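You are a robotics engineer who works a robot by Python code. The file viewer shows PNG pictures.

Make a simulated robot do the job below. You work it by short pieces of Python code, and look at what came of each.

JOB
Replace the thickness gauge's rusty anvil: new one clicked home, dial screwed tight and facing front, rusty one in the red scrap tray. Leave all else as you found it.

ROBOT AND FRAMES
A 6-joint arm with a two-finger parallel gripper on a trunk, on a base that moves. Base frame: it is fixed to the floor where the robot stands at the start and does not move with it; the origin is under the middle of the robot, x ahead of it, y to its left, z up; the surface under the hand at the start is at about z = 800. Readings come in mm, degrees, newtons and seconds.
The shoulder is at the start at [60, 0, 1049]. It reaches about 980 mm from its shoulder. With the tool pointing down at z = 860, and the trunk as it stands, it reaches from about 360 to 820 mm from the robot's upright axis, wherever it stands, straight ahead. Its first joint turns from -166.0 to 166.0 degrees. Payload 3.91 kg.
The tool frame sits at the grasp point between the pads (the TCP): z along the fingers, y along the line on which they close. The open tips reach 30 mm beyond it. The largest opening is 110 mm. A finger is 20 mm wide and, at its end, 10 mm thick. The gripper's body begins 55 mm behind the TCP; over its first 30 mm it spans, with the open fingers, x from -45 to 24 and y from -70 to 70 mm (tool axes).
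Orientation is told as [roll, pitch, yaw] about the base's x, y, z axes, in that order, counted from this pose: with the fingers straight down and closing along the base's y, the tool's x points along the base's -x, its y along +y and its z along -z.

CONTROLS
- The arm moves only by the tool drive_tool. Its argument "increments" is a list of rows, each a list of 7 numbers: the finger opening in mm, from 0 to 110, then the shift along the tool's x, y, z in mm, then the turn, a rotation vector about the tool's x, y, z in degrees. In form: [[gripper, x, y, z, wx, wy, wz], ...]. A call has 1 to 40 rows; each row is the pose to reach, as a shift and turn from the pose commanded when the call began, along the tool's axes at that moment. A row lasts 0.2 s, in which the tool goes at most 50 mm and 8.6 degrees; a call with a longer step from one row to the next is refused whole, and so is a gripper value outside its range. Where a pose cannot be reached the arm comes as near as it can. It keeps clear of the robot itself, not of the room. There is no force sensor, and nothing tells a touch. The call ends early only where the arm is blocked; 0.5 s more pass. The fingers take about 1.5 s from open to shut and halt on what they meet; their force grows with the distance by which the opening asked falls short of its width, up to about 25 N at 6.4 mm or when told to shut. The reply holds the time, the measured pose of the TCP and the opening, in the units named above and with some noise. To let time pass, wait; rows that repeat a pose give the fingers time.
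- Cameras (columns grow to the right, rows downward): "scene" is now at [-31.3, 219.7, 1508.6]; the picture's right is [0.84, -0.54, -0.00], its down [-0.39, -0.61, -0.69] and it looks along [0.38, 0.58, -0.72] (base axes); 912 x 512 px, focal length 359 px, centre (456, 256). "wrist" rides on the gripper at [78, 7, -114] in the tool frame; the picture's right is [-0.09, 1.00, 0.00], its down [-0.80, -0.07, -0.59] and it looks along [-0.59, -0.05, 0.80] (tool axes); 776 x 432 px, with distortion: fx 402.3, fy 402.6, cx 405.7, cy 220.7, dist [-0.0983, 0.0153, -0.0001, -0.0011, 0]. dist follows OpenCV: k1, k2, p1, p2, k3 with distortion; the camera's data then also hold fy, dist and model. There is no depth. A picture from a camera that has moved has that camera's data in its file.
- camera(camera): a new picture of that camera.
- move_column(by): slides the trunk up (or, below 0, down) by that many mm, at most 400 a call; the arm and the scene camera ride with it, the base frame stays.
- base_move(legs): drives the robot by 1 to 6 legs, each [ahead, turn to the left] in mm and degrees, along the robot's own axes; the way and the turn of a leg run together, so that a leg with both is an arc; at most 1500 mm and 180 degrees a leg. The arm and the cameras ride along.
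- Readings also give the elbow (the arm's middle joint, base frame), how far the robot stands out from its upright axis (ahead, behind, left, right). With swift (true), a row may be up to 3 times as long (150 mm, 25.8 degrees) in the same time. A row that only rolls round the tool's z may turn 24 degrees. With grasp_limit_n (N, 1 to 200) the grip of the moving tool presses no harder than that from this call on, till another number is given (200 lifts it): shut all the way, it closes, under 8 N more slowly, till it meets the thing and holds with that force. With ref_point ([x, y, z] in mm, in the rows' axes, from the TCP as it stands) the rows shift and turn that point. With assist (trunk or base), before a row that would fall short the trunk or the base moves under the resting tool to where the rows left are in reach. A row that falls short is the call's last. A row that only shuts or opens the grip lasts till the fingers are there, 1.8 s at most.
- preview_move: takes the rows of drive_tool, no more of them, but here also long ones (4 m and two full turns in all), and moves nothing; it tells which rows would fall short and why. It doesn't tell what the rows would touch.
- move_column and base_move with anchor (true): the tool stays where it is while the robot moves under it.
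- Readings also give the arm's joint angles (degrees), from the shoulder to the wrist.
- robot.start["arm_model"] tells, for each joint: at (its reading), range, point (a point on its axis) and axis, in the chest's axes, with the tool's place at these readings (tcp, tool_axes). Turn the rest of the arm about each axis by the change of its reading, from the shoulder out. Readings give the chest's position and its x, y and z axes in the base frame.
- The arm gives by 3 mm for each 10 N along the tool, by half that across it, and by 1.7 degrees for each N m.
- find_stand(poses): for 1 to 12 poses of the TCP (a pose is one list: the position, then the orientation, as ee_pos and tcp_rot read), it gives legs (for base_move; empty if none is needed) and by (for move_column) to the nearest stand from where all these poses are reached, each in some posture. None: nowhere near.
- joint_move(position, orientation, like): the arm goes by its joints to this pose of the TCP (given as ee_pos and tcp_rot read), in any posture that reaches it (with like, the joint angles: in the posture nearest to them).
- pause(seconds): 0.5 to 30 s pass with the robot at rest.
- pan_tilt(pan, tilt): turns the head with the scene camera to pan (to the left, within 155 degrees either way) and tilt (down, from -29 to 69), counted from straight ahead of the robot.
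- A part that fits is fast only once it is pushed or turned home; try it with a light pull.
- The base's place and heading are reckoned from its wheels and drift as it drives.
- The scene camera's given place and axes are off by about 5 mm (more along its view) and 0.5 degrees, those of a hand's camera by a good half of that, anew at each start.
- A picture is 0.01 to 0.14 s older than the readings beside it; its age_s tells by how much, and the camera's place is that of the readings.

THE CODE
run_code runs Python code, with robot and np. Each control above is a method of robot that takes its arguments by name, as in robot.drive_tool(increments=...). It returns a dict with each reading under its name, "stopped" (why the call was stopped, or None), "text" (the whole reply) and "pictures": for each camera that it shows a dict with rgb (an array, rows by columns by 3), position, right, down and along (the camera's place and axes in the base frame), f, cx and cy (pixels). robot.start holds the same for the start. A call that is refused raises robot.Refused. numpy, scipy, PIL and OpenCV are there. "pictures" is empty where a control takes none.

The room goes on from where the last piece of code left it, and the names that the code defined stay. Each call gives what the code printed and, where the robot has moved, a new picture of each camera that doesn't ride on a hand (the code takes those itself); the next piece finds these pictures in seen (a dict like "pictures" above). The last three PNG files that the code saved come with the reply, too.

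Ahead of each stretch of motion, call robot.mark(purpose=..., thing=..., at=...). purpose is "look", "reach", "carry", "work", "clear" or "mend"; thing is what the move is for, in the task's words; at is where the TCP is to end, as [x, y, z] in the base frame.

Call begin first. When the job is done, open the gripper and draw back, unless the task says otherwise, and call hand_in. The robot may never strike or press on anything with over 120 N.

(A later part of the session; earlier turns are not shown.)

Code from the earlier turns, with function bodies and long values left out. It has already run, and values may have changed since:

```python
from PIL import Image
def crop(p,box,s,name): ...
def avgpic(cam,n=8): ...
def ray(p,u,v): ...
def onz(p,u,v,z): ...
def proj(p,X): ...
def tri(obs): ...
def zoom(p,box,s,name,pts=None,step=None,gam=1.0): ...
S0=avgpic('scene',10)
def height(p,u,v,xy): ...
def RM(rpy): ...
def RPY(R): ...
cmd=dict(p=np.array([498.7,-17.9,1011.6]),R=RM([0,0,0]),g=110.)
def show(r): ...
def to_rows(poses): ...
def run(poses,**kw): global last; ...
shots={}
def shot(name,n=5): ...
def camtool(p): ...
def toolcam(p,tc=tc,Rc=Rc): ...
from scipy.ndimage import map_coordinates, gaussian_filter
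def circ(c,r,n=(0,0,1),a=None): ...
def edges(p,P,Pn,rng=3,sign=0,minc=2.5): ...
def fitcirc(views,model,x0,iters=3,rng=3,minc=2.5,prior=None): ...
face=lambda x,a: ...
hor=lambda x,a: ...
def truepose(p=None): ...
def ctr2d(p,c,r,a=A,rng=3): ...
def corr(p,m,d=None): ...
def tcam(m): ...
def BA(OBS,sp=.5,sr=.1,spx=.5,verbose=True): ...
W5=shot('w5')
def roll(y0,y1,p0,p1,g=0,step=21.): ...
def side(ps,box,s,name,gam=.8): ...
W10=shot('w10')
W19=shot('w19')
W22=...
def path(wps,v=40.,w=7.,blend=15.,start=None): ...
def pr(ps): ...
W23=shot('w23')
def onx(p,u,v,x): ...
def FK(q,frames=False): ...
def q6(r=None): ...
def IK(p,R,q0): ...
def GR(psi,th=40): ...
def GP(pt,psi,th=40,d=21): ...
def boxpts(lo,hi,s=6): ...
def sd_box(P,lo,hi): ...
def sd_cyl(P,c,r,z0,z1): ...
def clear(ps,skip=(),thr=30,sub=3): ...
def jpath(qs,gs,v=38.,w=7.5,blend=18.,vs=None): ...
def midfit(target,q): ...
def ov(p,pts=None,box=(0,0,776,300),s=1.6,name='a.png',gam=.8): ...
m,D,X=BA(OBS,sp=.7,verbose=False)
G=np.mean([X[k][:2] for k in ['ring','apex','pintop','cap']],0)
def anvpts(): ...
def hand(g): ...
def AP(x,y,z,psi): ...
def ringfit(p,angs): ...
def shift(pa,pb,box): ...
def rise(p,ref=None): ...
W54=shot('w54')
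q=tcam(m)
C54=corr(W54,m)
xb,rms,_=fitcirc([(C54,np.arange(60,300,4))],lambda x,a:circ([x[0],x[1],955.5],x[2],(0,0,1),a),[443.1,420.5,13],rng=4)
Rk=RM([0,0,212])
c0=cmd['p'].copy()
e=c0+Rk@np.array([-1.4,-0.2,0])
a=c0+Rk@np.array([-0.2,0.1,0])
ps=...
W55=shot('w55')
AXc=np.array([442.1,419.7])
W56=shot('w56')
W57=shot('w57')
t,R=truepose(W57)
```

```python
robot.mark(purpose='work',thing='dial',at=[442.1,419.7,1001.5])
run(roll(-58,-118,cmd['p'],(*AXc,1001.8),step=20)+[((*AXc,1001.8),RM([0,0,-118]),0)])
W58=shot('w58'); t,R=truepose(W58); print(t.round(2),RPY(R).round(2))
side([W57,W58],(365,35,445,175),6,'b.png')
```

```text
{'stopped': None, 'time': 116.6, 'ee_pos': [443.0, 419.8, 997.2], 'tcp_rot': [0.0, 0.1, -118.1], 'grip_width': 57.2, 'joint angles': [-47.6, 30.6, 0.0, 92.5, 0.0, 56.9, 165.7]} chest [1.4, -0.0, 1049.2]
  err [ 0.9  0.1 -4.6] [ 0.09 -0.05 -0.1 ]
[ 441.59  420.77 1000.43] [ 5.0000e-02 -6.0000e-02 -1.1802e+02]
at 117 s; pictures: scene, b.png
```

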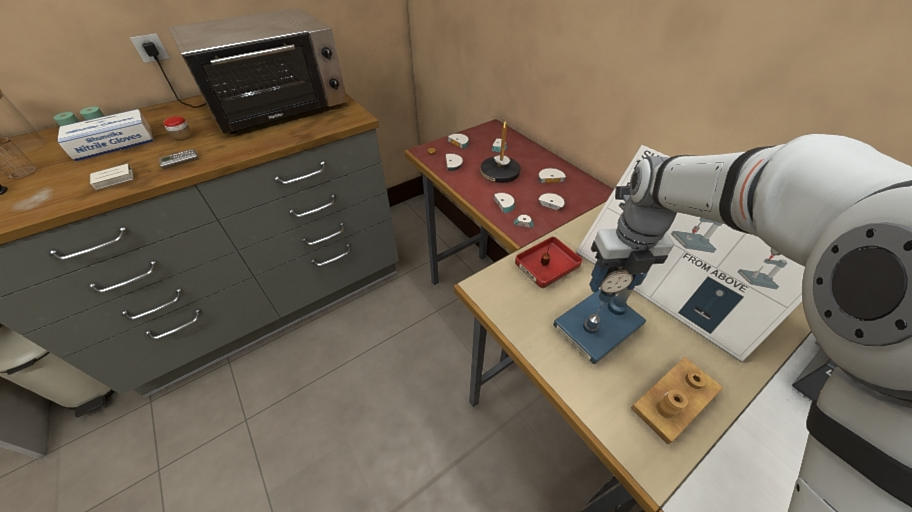

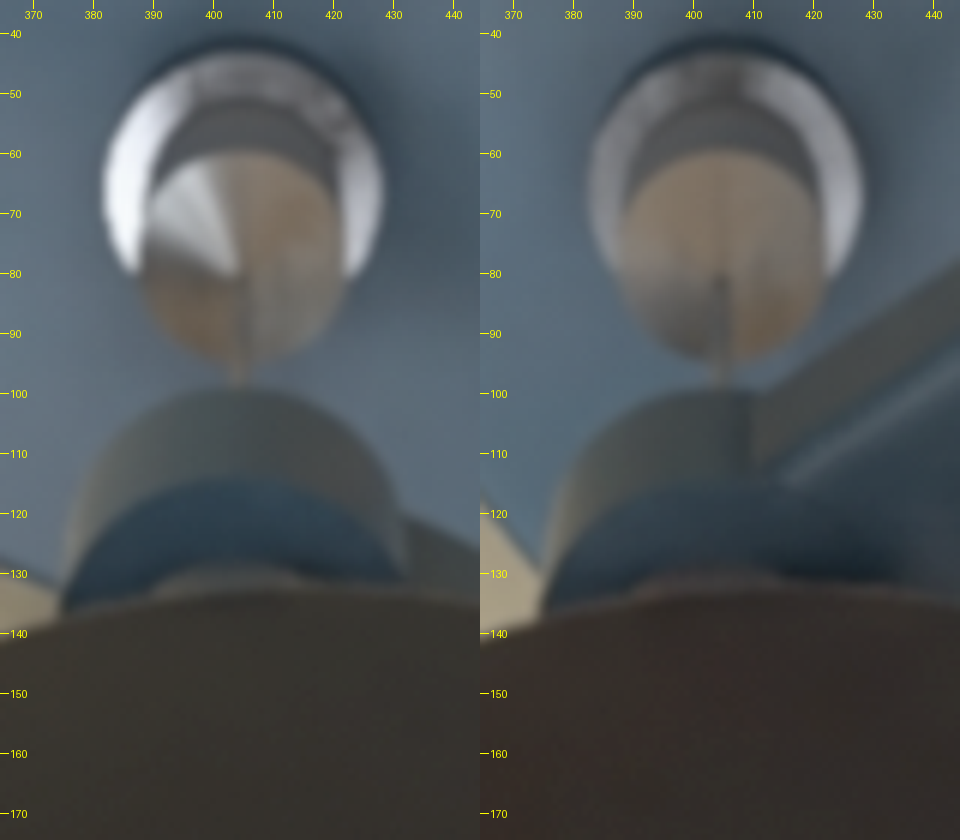

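```python
AXc=np.array([442.3,419.8])
robot.mark(purpose='reach',thing='dial',at=[*AXc,999])
ps=[((*AXc,999.5),RM([0,0,-118]),72)]+roll(-118,152,(*AXc,999.5),(*AXc,999),g=72,step=23)
ps[-1]=(ps[-1][0],ps[-1][1],50); ps.append((ps[-1][0],ps[-1][1],0))
run(ps)
W59=shot('w59'); t,R=truepose(W59); print(t.round(2),RPY(R).round(2))
robot.mark(purpose='work',thing='dial',at=[*AXc,998.2])
run(roll(152,-118,cmd['p'],(*AXc,998.2),step=21))
W60=shot('w60'); t,R=truepose(W60); print(t.round(2),RPY(R).round(2))
side([W59,W60],(320,35,490,280),4,'b.png')
```

```text
{'stopped': None, 'time': 120.4, 'ee_pos': [443.2, 418.9, 998.1], 'tcp_rot': [0.0, -0.3, 152.1], 'grip_width': 19.8, 'joint angles': [-47.5, 30.8, 0.0, 92.2, 0.2, 57.1, -104.6]} chest [1.3, -0.1, 1049.3]
  err [ 0.9 -0.9 -0.9] [0.14 0.27 0.1 ]
[444.88 420.25 999.95] [ 5.0000e-02 -1.4000e-01  1.5192e+02]
{'stopped': None, 'time': 123.6, 'ee_pos': [442.2, 420.7, 997.0], 'tcp_rot': [0.1, -0.1, -118.2], 'grip_width': 19.8, 'joint angles': [-47.7, 30.9, 0.0, 92.1, -0.1, 57.1, 165.9]} chest [1.3, -0.1, 1049.3]
  err [-0.1  0.9 -1.2] [-0.14 -0.04 -0.2 ]
[442.89 422.08 998.41] [ 1.2000e-01 -4.0000e-02 -1.1821e+02]
at 124 s; pictures: scene, b.png
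```

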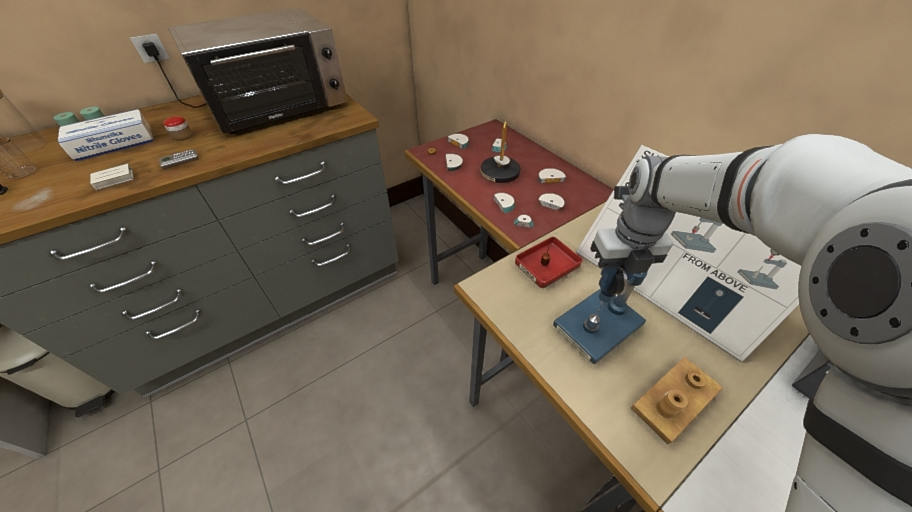

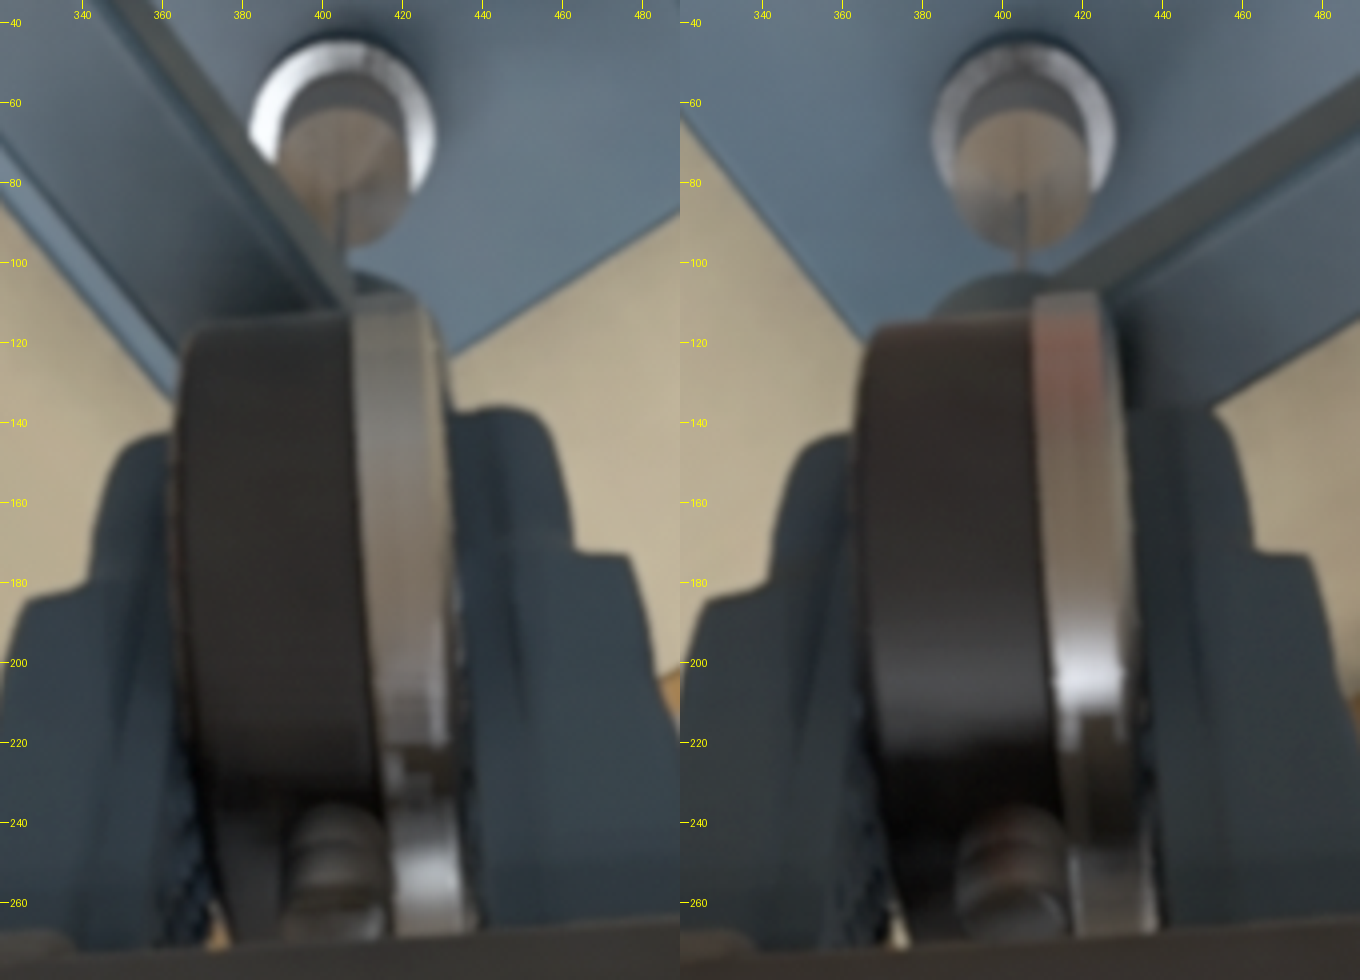

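```python
robot.mark(purpose='reach',thing='dial',at=[*AXc,998.5])
ps=[((*AXc,998.3),RM([0,0,-118]),50),((*AXc,998.3),RM([0,0,-118]),72)]+roll(-118,152,(*AXc,998.3),(*AXc,998.5),g=72,step=23)
ps.append((ps[-1][0],ps[-1][1],0))
run(ps)
W61=shot('w61'); t,R=truepose(W61); print(t.round(2),RPY(R).round(2))
robot.mark(purpose='work',thing='dial',at=[*AXc,997.7])
run(roll(152,-118,cmd['p'],(*AXc,997.7),step=21))
W62=shot('w62'); t,R=truepose(W62); print(t.round(2),RPY(R).round(2))
side([W10,W61,W62],(365,35,445,175),6,'b.png')
```

```text
{'stopped': None, 'time': 128.8, 'ee_pos': [443.4, 419.8, 997.8], 'tcp_rot': [-0.1, -0.3, 151.8], 'grip_width': 57.2, 'joint angles': [-47.6, 30.7, 0.0, 92.4, 0.3, 56.7, -104.5]} chest [1.0, -0.4, 1049.3]
  err [ 1.1  0.  -0.7] [ 0.23  0.22 -0.2 ]
[443.09 421.2  999.19] [ -0.25  -0.29 151.94]
{'stopped': None, 'time': 132.0, 'ee_pos': [441.9, 419.5, 996.8], 'tcp_rot': [-0.2, -0.1, -118.1], 'grip_width': 57.2, 'joint angles': [-47.6, 30.9, 0.0, 92.2, 0.3, 57.0, 165.5]} chest [1.0, -0.3, 1049.3]
  err [-0.4 -0.3 -0.9] [ 0.01  0.22 -0.1 ]
[441.86 420.59 997.5 ] [-1.10e-01 -1.00e-02 -1.18e+02]
at 132 s; pictures: scene, b.png
```

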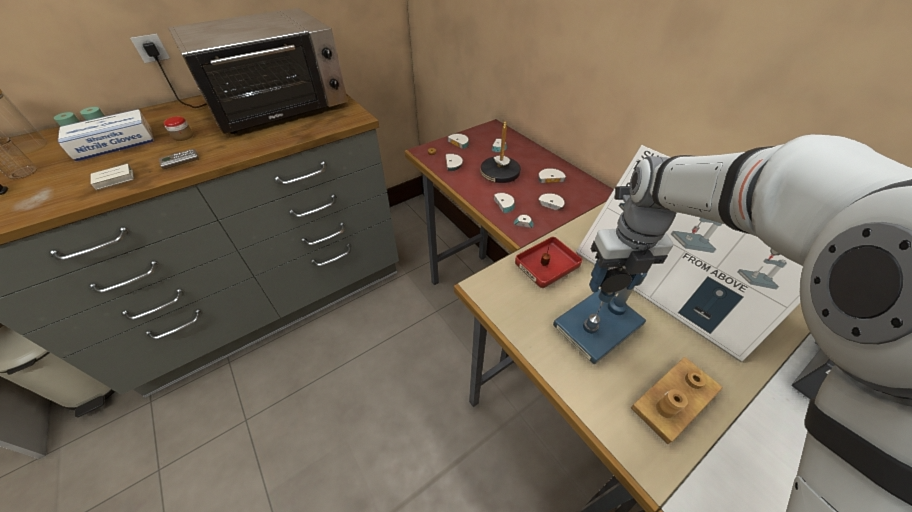

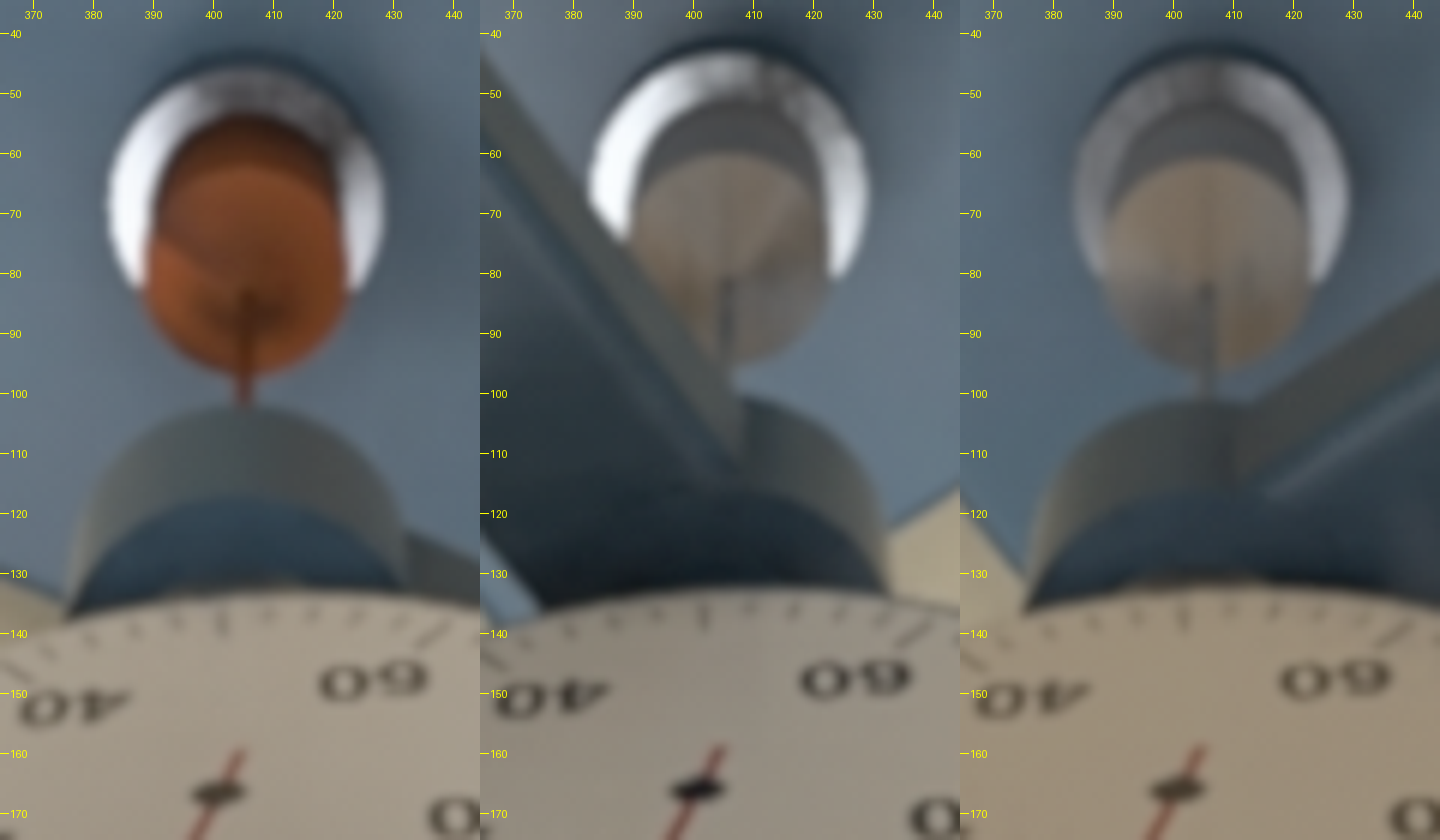

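```python
robot.mark(purpose='reach',thing='dial',at=[*AXc,998.2])
ps=[((*AXc,997.8),RM([0,0,-118]),72)]+roll(-118,152,(*AXc,997.8),(*AXc,998.2),g=72,step=23)
ps[-1]=(ps[-1][0],ps[-1][1],50); ps.append((ps[-1][0],ps[-1][1],0))
run(ps)
W63=shot('w63'); t,R=truepose(W63); print(t.round(2),RPY(R).round(2))
robot.mark(purpose='work',thing='dial',at=[*AXc,997.5])
run(roll(152,-74,cmd['p'],(*AXc,997.5),step=21)+[((*AXc,997.5),RM([0,0,y]),0) for y in [-80,-84,-86,-86]])
W64=shot('w64'); t,R=truepose(W64); print(t.round(2),RPY(R).round(2))
side([W5,W64],(320,35,490,280),4,'b.png')
print('column',shift(W5,W64,(590,105,665,178)),'ring',shift(W5,W64,(375,38,435,56)),'dial',shift(W5,W64,(360,105,430,135)))
```

```text
{'stopped': None, 'time': 136.3, 'ee_pos': [441.7, 419.9, 996.5], 'tcp_rot': [0.1, -0.3, 152.3], 'grip_width': 19.5, 'joint angles': [-47.6, 30.9, 0.0, 92.2, 0.3, 57.0, -104.8]} chest [1.1, -0.3, 1049.3]
  err [-0.6  0.1 -1.7] [0.05 0.31 0.3 ]
[444.18 420.5  998.74] [ 3.0000e-02 -2.8000e-01  1.5229e+02]
{'stopped': None, 'time': 139.6, 'ee_pos': [442.2, 420.0, 995.2], 'tcp_rot': [-0.1, -0.3, -85.7], 'grip_width': 19.5, 'joint angles': [-47.8, 30.9, 0.0, 92.3, -0.3, 57.0, 133.5]} chest [1.4, -0.4, 1049.3]
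  err [-0.1  0.2 -2.3] [-0.31  0.08  0.3 ]
[442.35 420.34 996.63] [ 7.000e-02 -3.500e-01 -8.552e+01]
column (array([-3.13,  7.39]), 0.86) ring (array([-0.39, -1.55]), 0.943) dial (array([-0.11, -1.43]), 0.997)
at 140 s; pictures: scene, b.png
```

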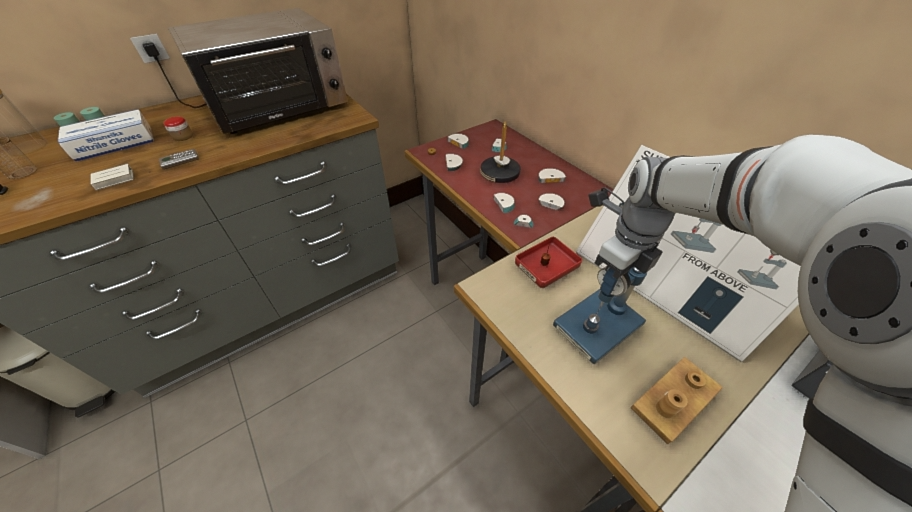

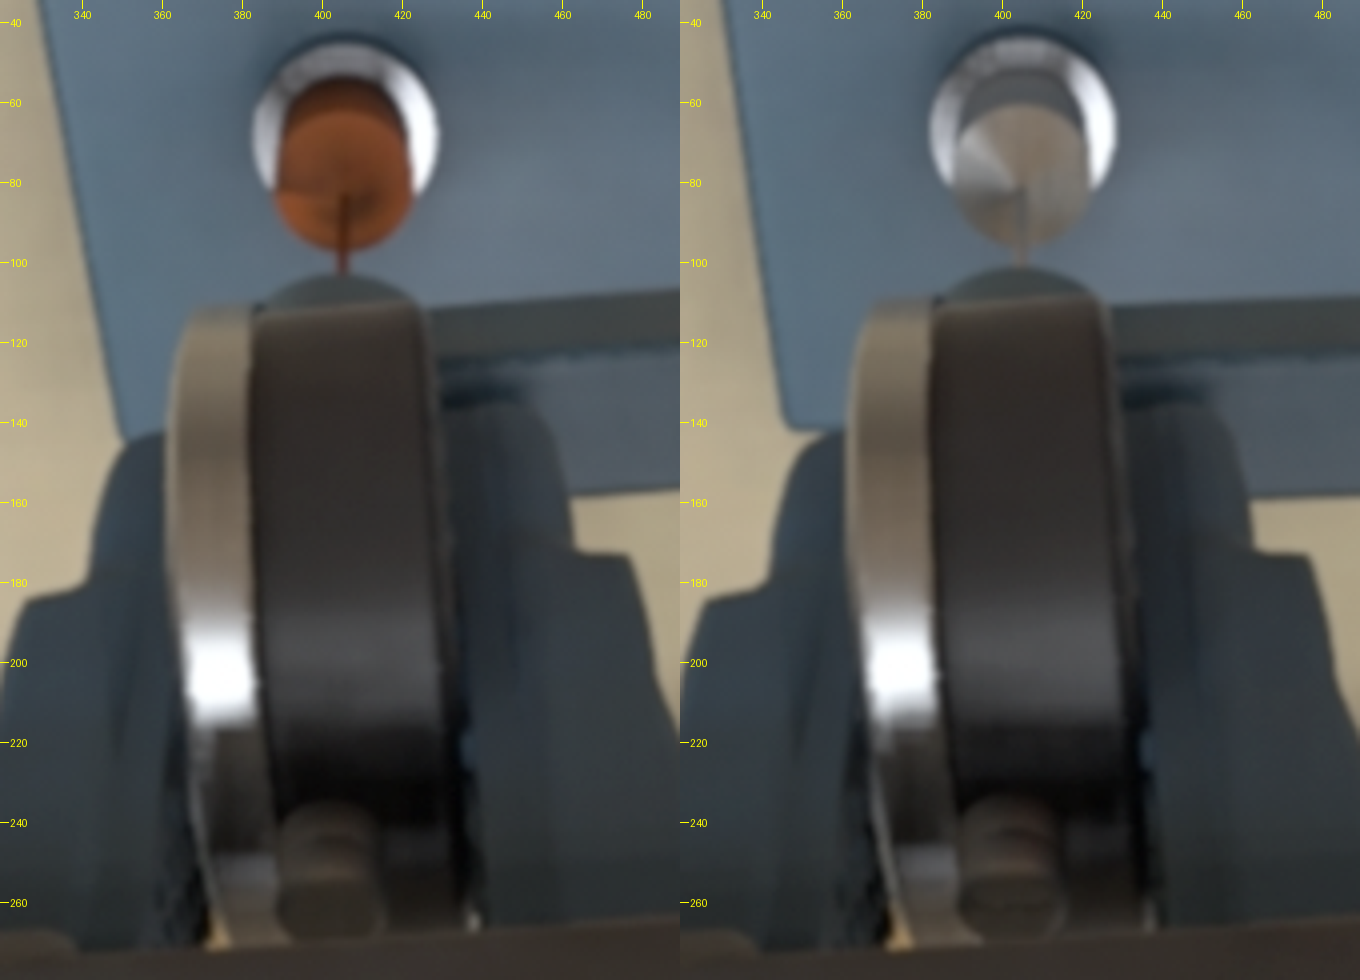

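```python
robot.mark(purpose='work',thing='dial',at=[*AXc,997.3])
run([((*AXc,997.3),RM([0,0,y]),0) for y in [-88,-90,-91.5,-91.5,-91.5]])
W65=shot('w65'); t,R=truepose(W65); print(t.round(2),RPY(R).round(2))
side([W64,W65],(320,35,490,280),4,'b.png')
print('column',shift(W5,W65,(590,105,665,178)),'dial near',shift(W64,W65,(360,105,430,135)),'dial far',shift(W64,W65,(365,215,440,262)))
S65=avgpic('scene',8); print('gauge',shift(S0,S65,(548,312,600,368)),shift(S0,S65,(615,305,652,345)))
```

```text
{'stopped': None, 'time': 140.7, 'ee_pos': [443.0, 420.6, 995.9], 'tcp_rot': [0.0, -0.3, -89.9], 'grip_width': 20.8, 'joint angles': [-47.8, 30.9, 0.0, 92.2, -0.3, 57.0, 137.8]} chest [1.5, -0.2, 1049.3]
  err [ 0.7  0.8 -1.4] [-0.3  0.   1.6]
[442.33 420.76 998.27] [  0.1   -0.3  -89.87]
column (array([ 1.64, -8.1 ]), 0.903) dial near (array([-5.9 ,  3.09]), 0.97) dial far (array([-0.86,  0.66]), 0.87)
gauge (array([-0.13,  0.2 ]), 0.933) (array([0.  , 0.07]), 0.996)
at 141 s; pictures: scene, b.png
```

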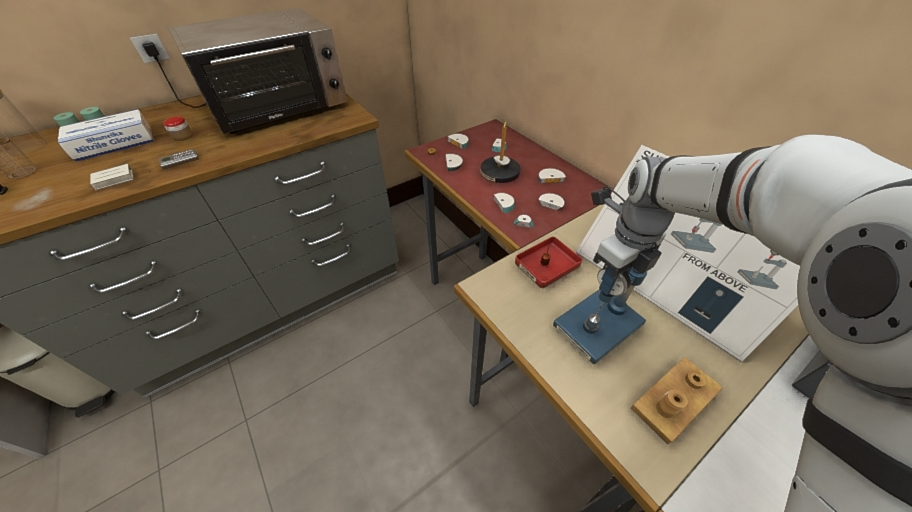

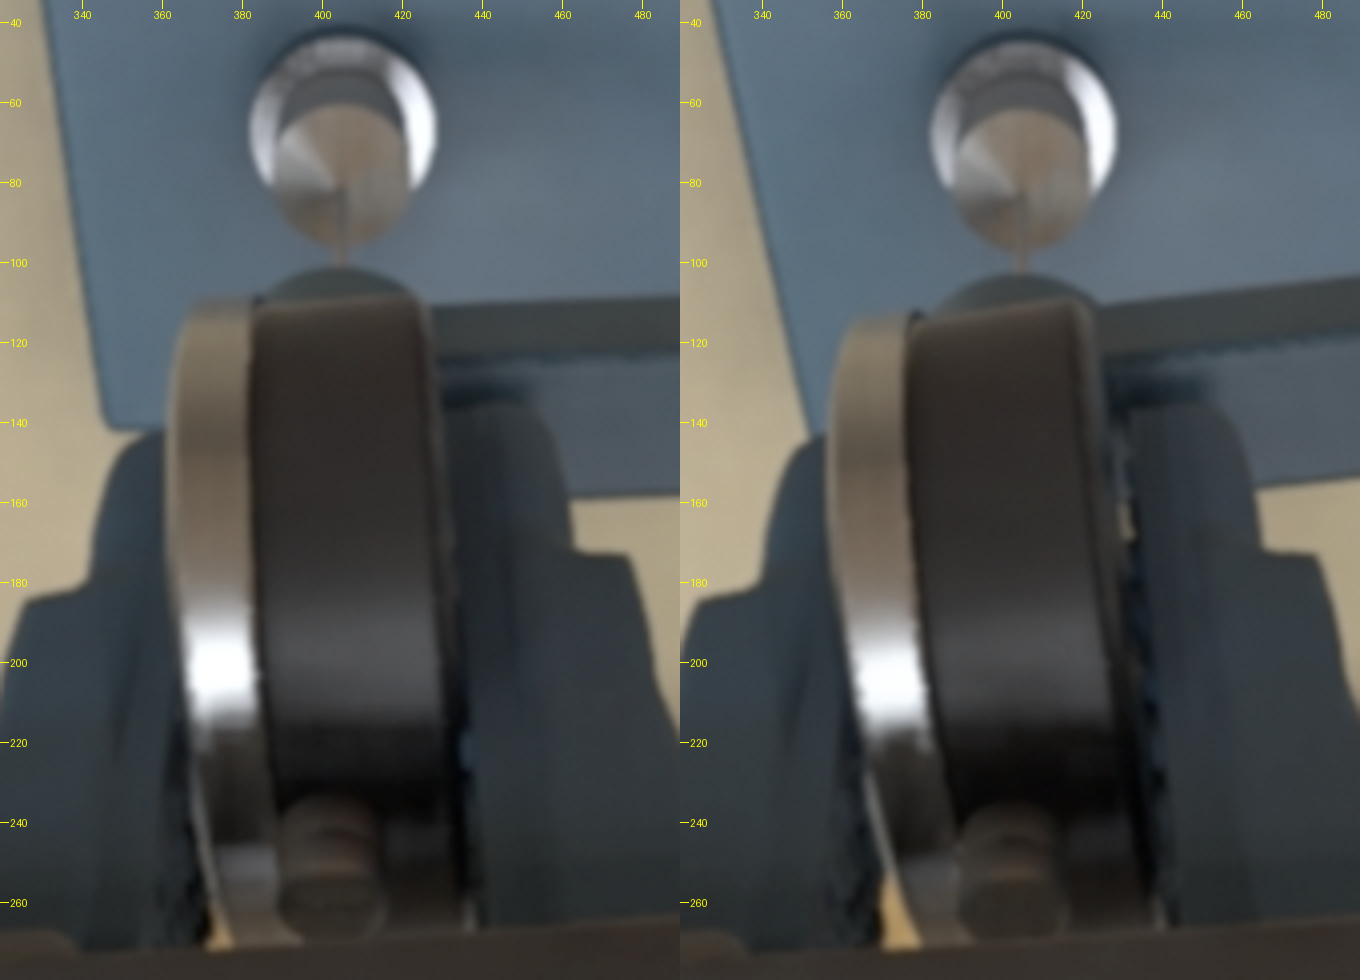

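```python
robot.mark(purpose='clear',thing='dial',at=[385,365,1105])
p0=np.array([*AXc,997.3]); Rf=RM([0,0,-91])
run([(p0,Rf,44)]+path([((*AXc,1075),Rf,62,30),((385,365,1105),Rf,80,36)],start=(p0,Rf,44)))
W66=shot('w66',8); S66=avgpic('scene',10)
ov(W66)
side([S0,S66],(505,225,660,370),4.4,'b.png',gam=.9)
d=np.abs(gaussian_filter(S66['rgb'].astype(float),(.7,.7,0))-gaussian_filter(S0['rgb'].astype(float),(.7,.7,0))).max(2)
Image.fromarray(np.clip(d*4,0,255).astype(np.uint8)).resize((1368,768)).save('c.png')
for n,b in dict(gauge=(615,305,652,345),stand=(625,395,680,450),tray=(510,245,540,292),card=(720,310,770,365)).items(): print(n,shift(S0,S66,b))
```

```text
{'stopped': None, 'time': 143.3, 'ee_pos': [383.7, 364.6, 1105.0], 'tcp_rot': [0.2, 0.0, -90.8], 'grip_width': 80.0, 'joint angles': [-48.4, 14.1, 0.0, 100.2, -0.2, 65.6, 139.4]} chest [1.1, -0.4, 1049.3]
  err [-1.3 -0.4  0. ] [-0.  -0.2  0.2]
gauge (array([ 0.01, -0.04]), 0.999)
stand (array([-0.08, -0.05]), 0.988)
tray (array([ 0.05, -0.01]), 0.998)
card (array([ 0.09, -0.05]), 0.997)
at 143 s; pictures: scene, a.png, b.png, c.png
```

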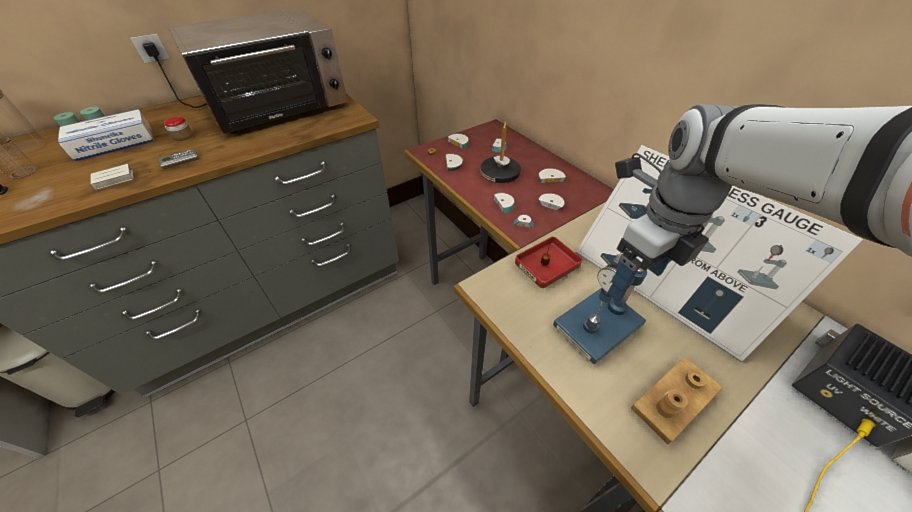

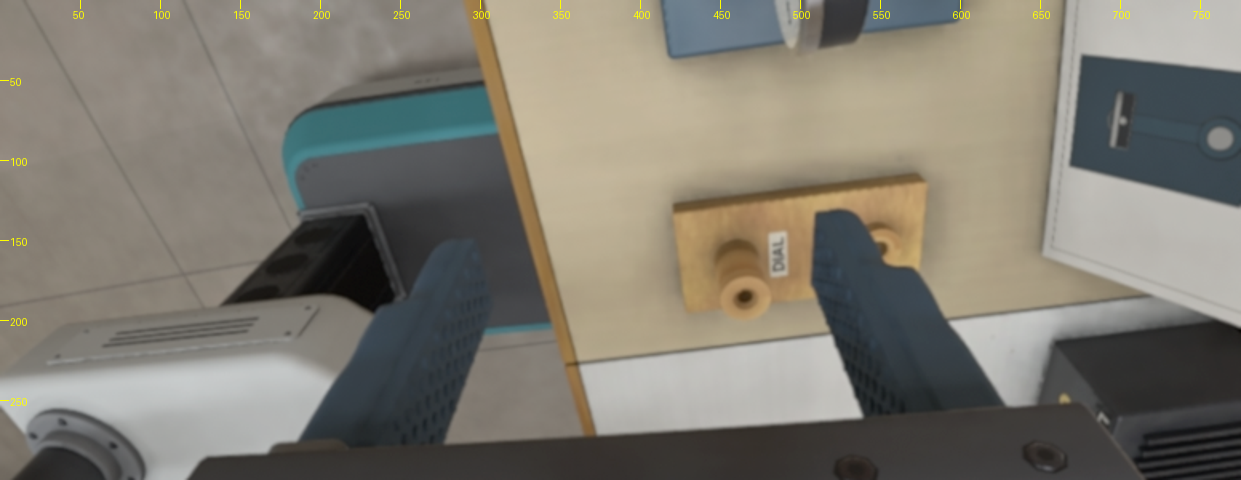

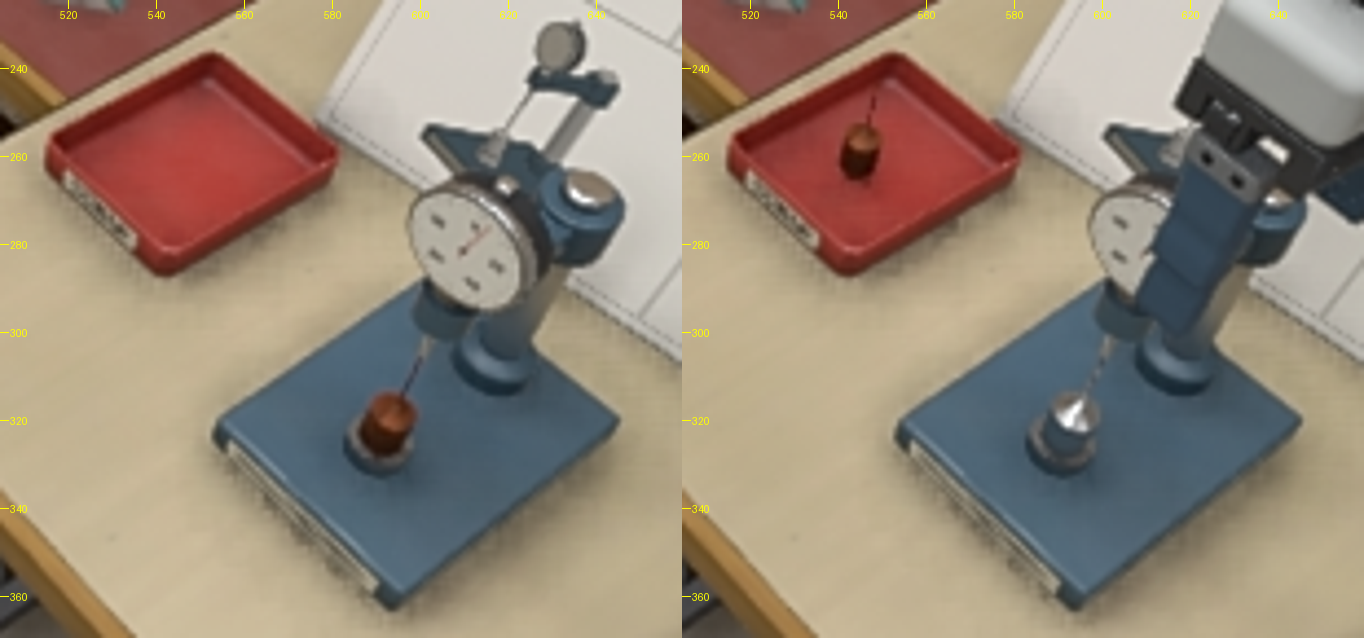

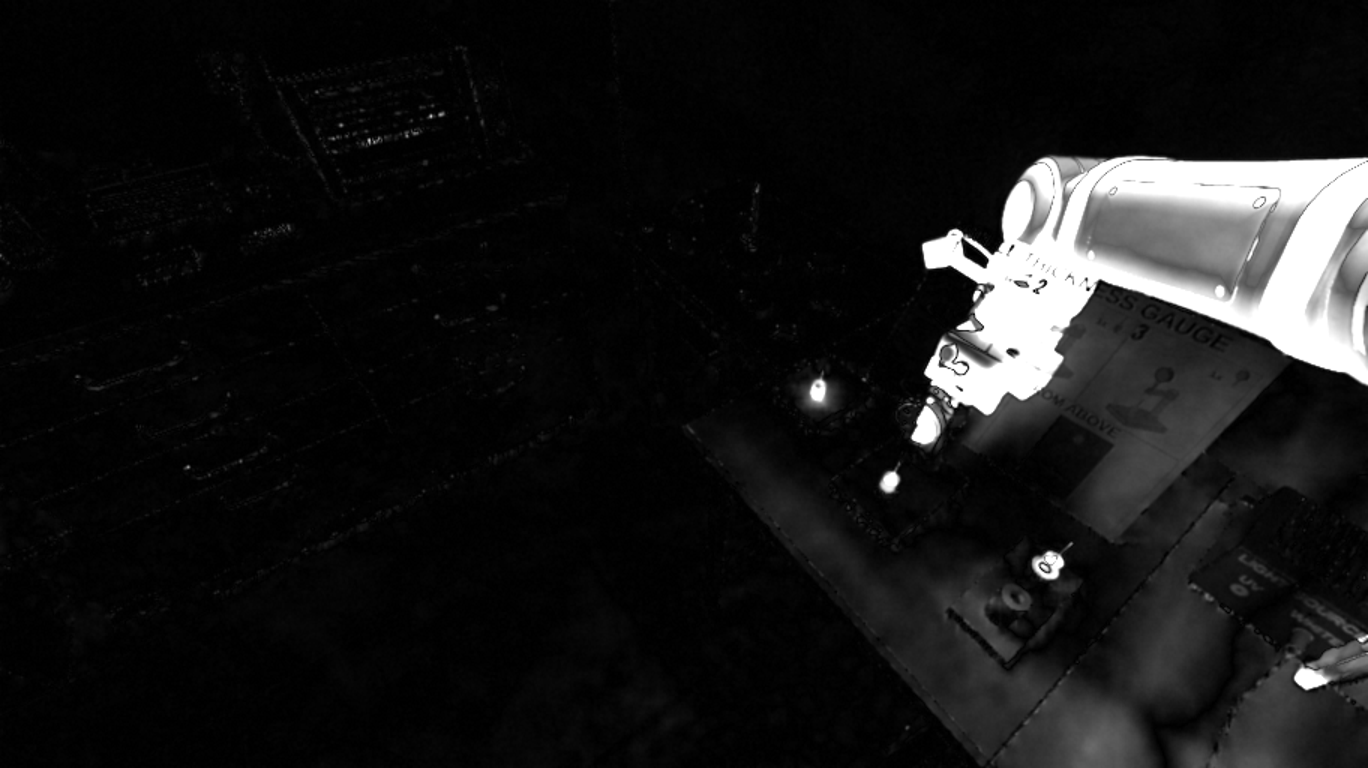

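Request:
hand_in()

```text
Handed in.
```

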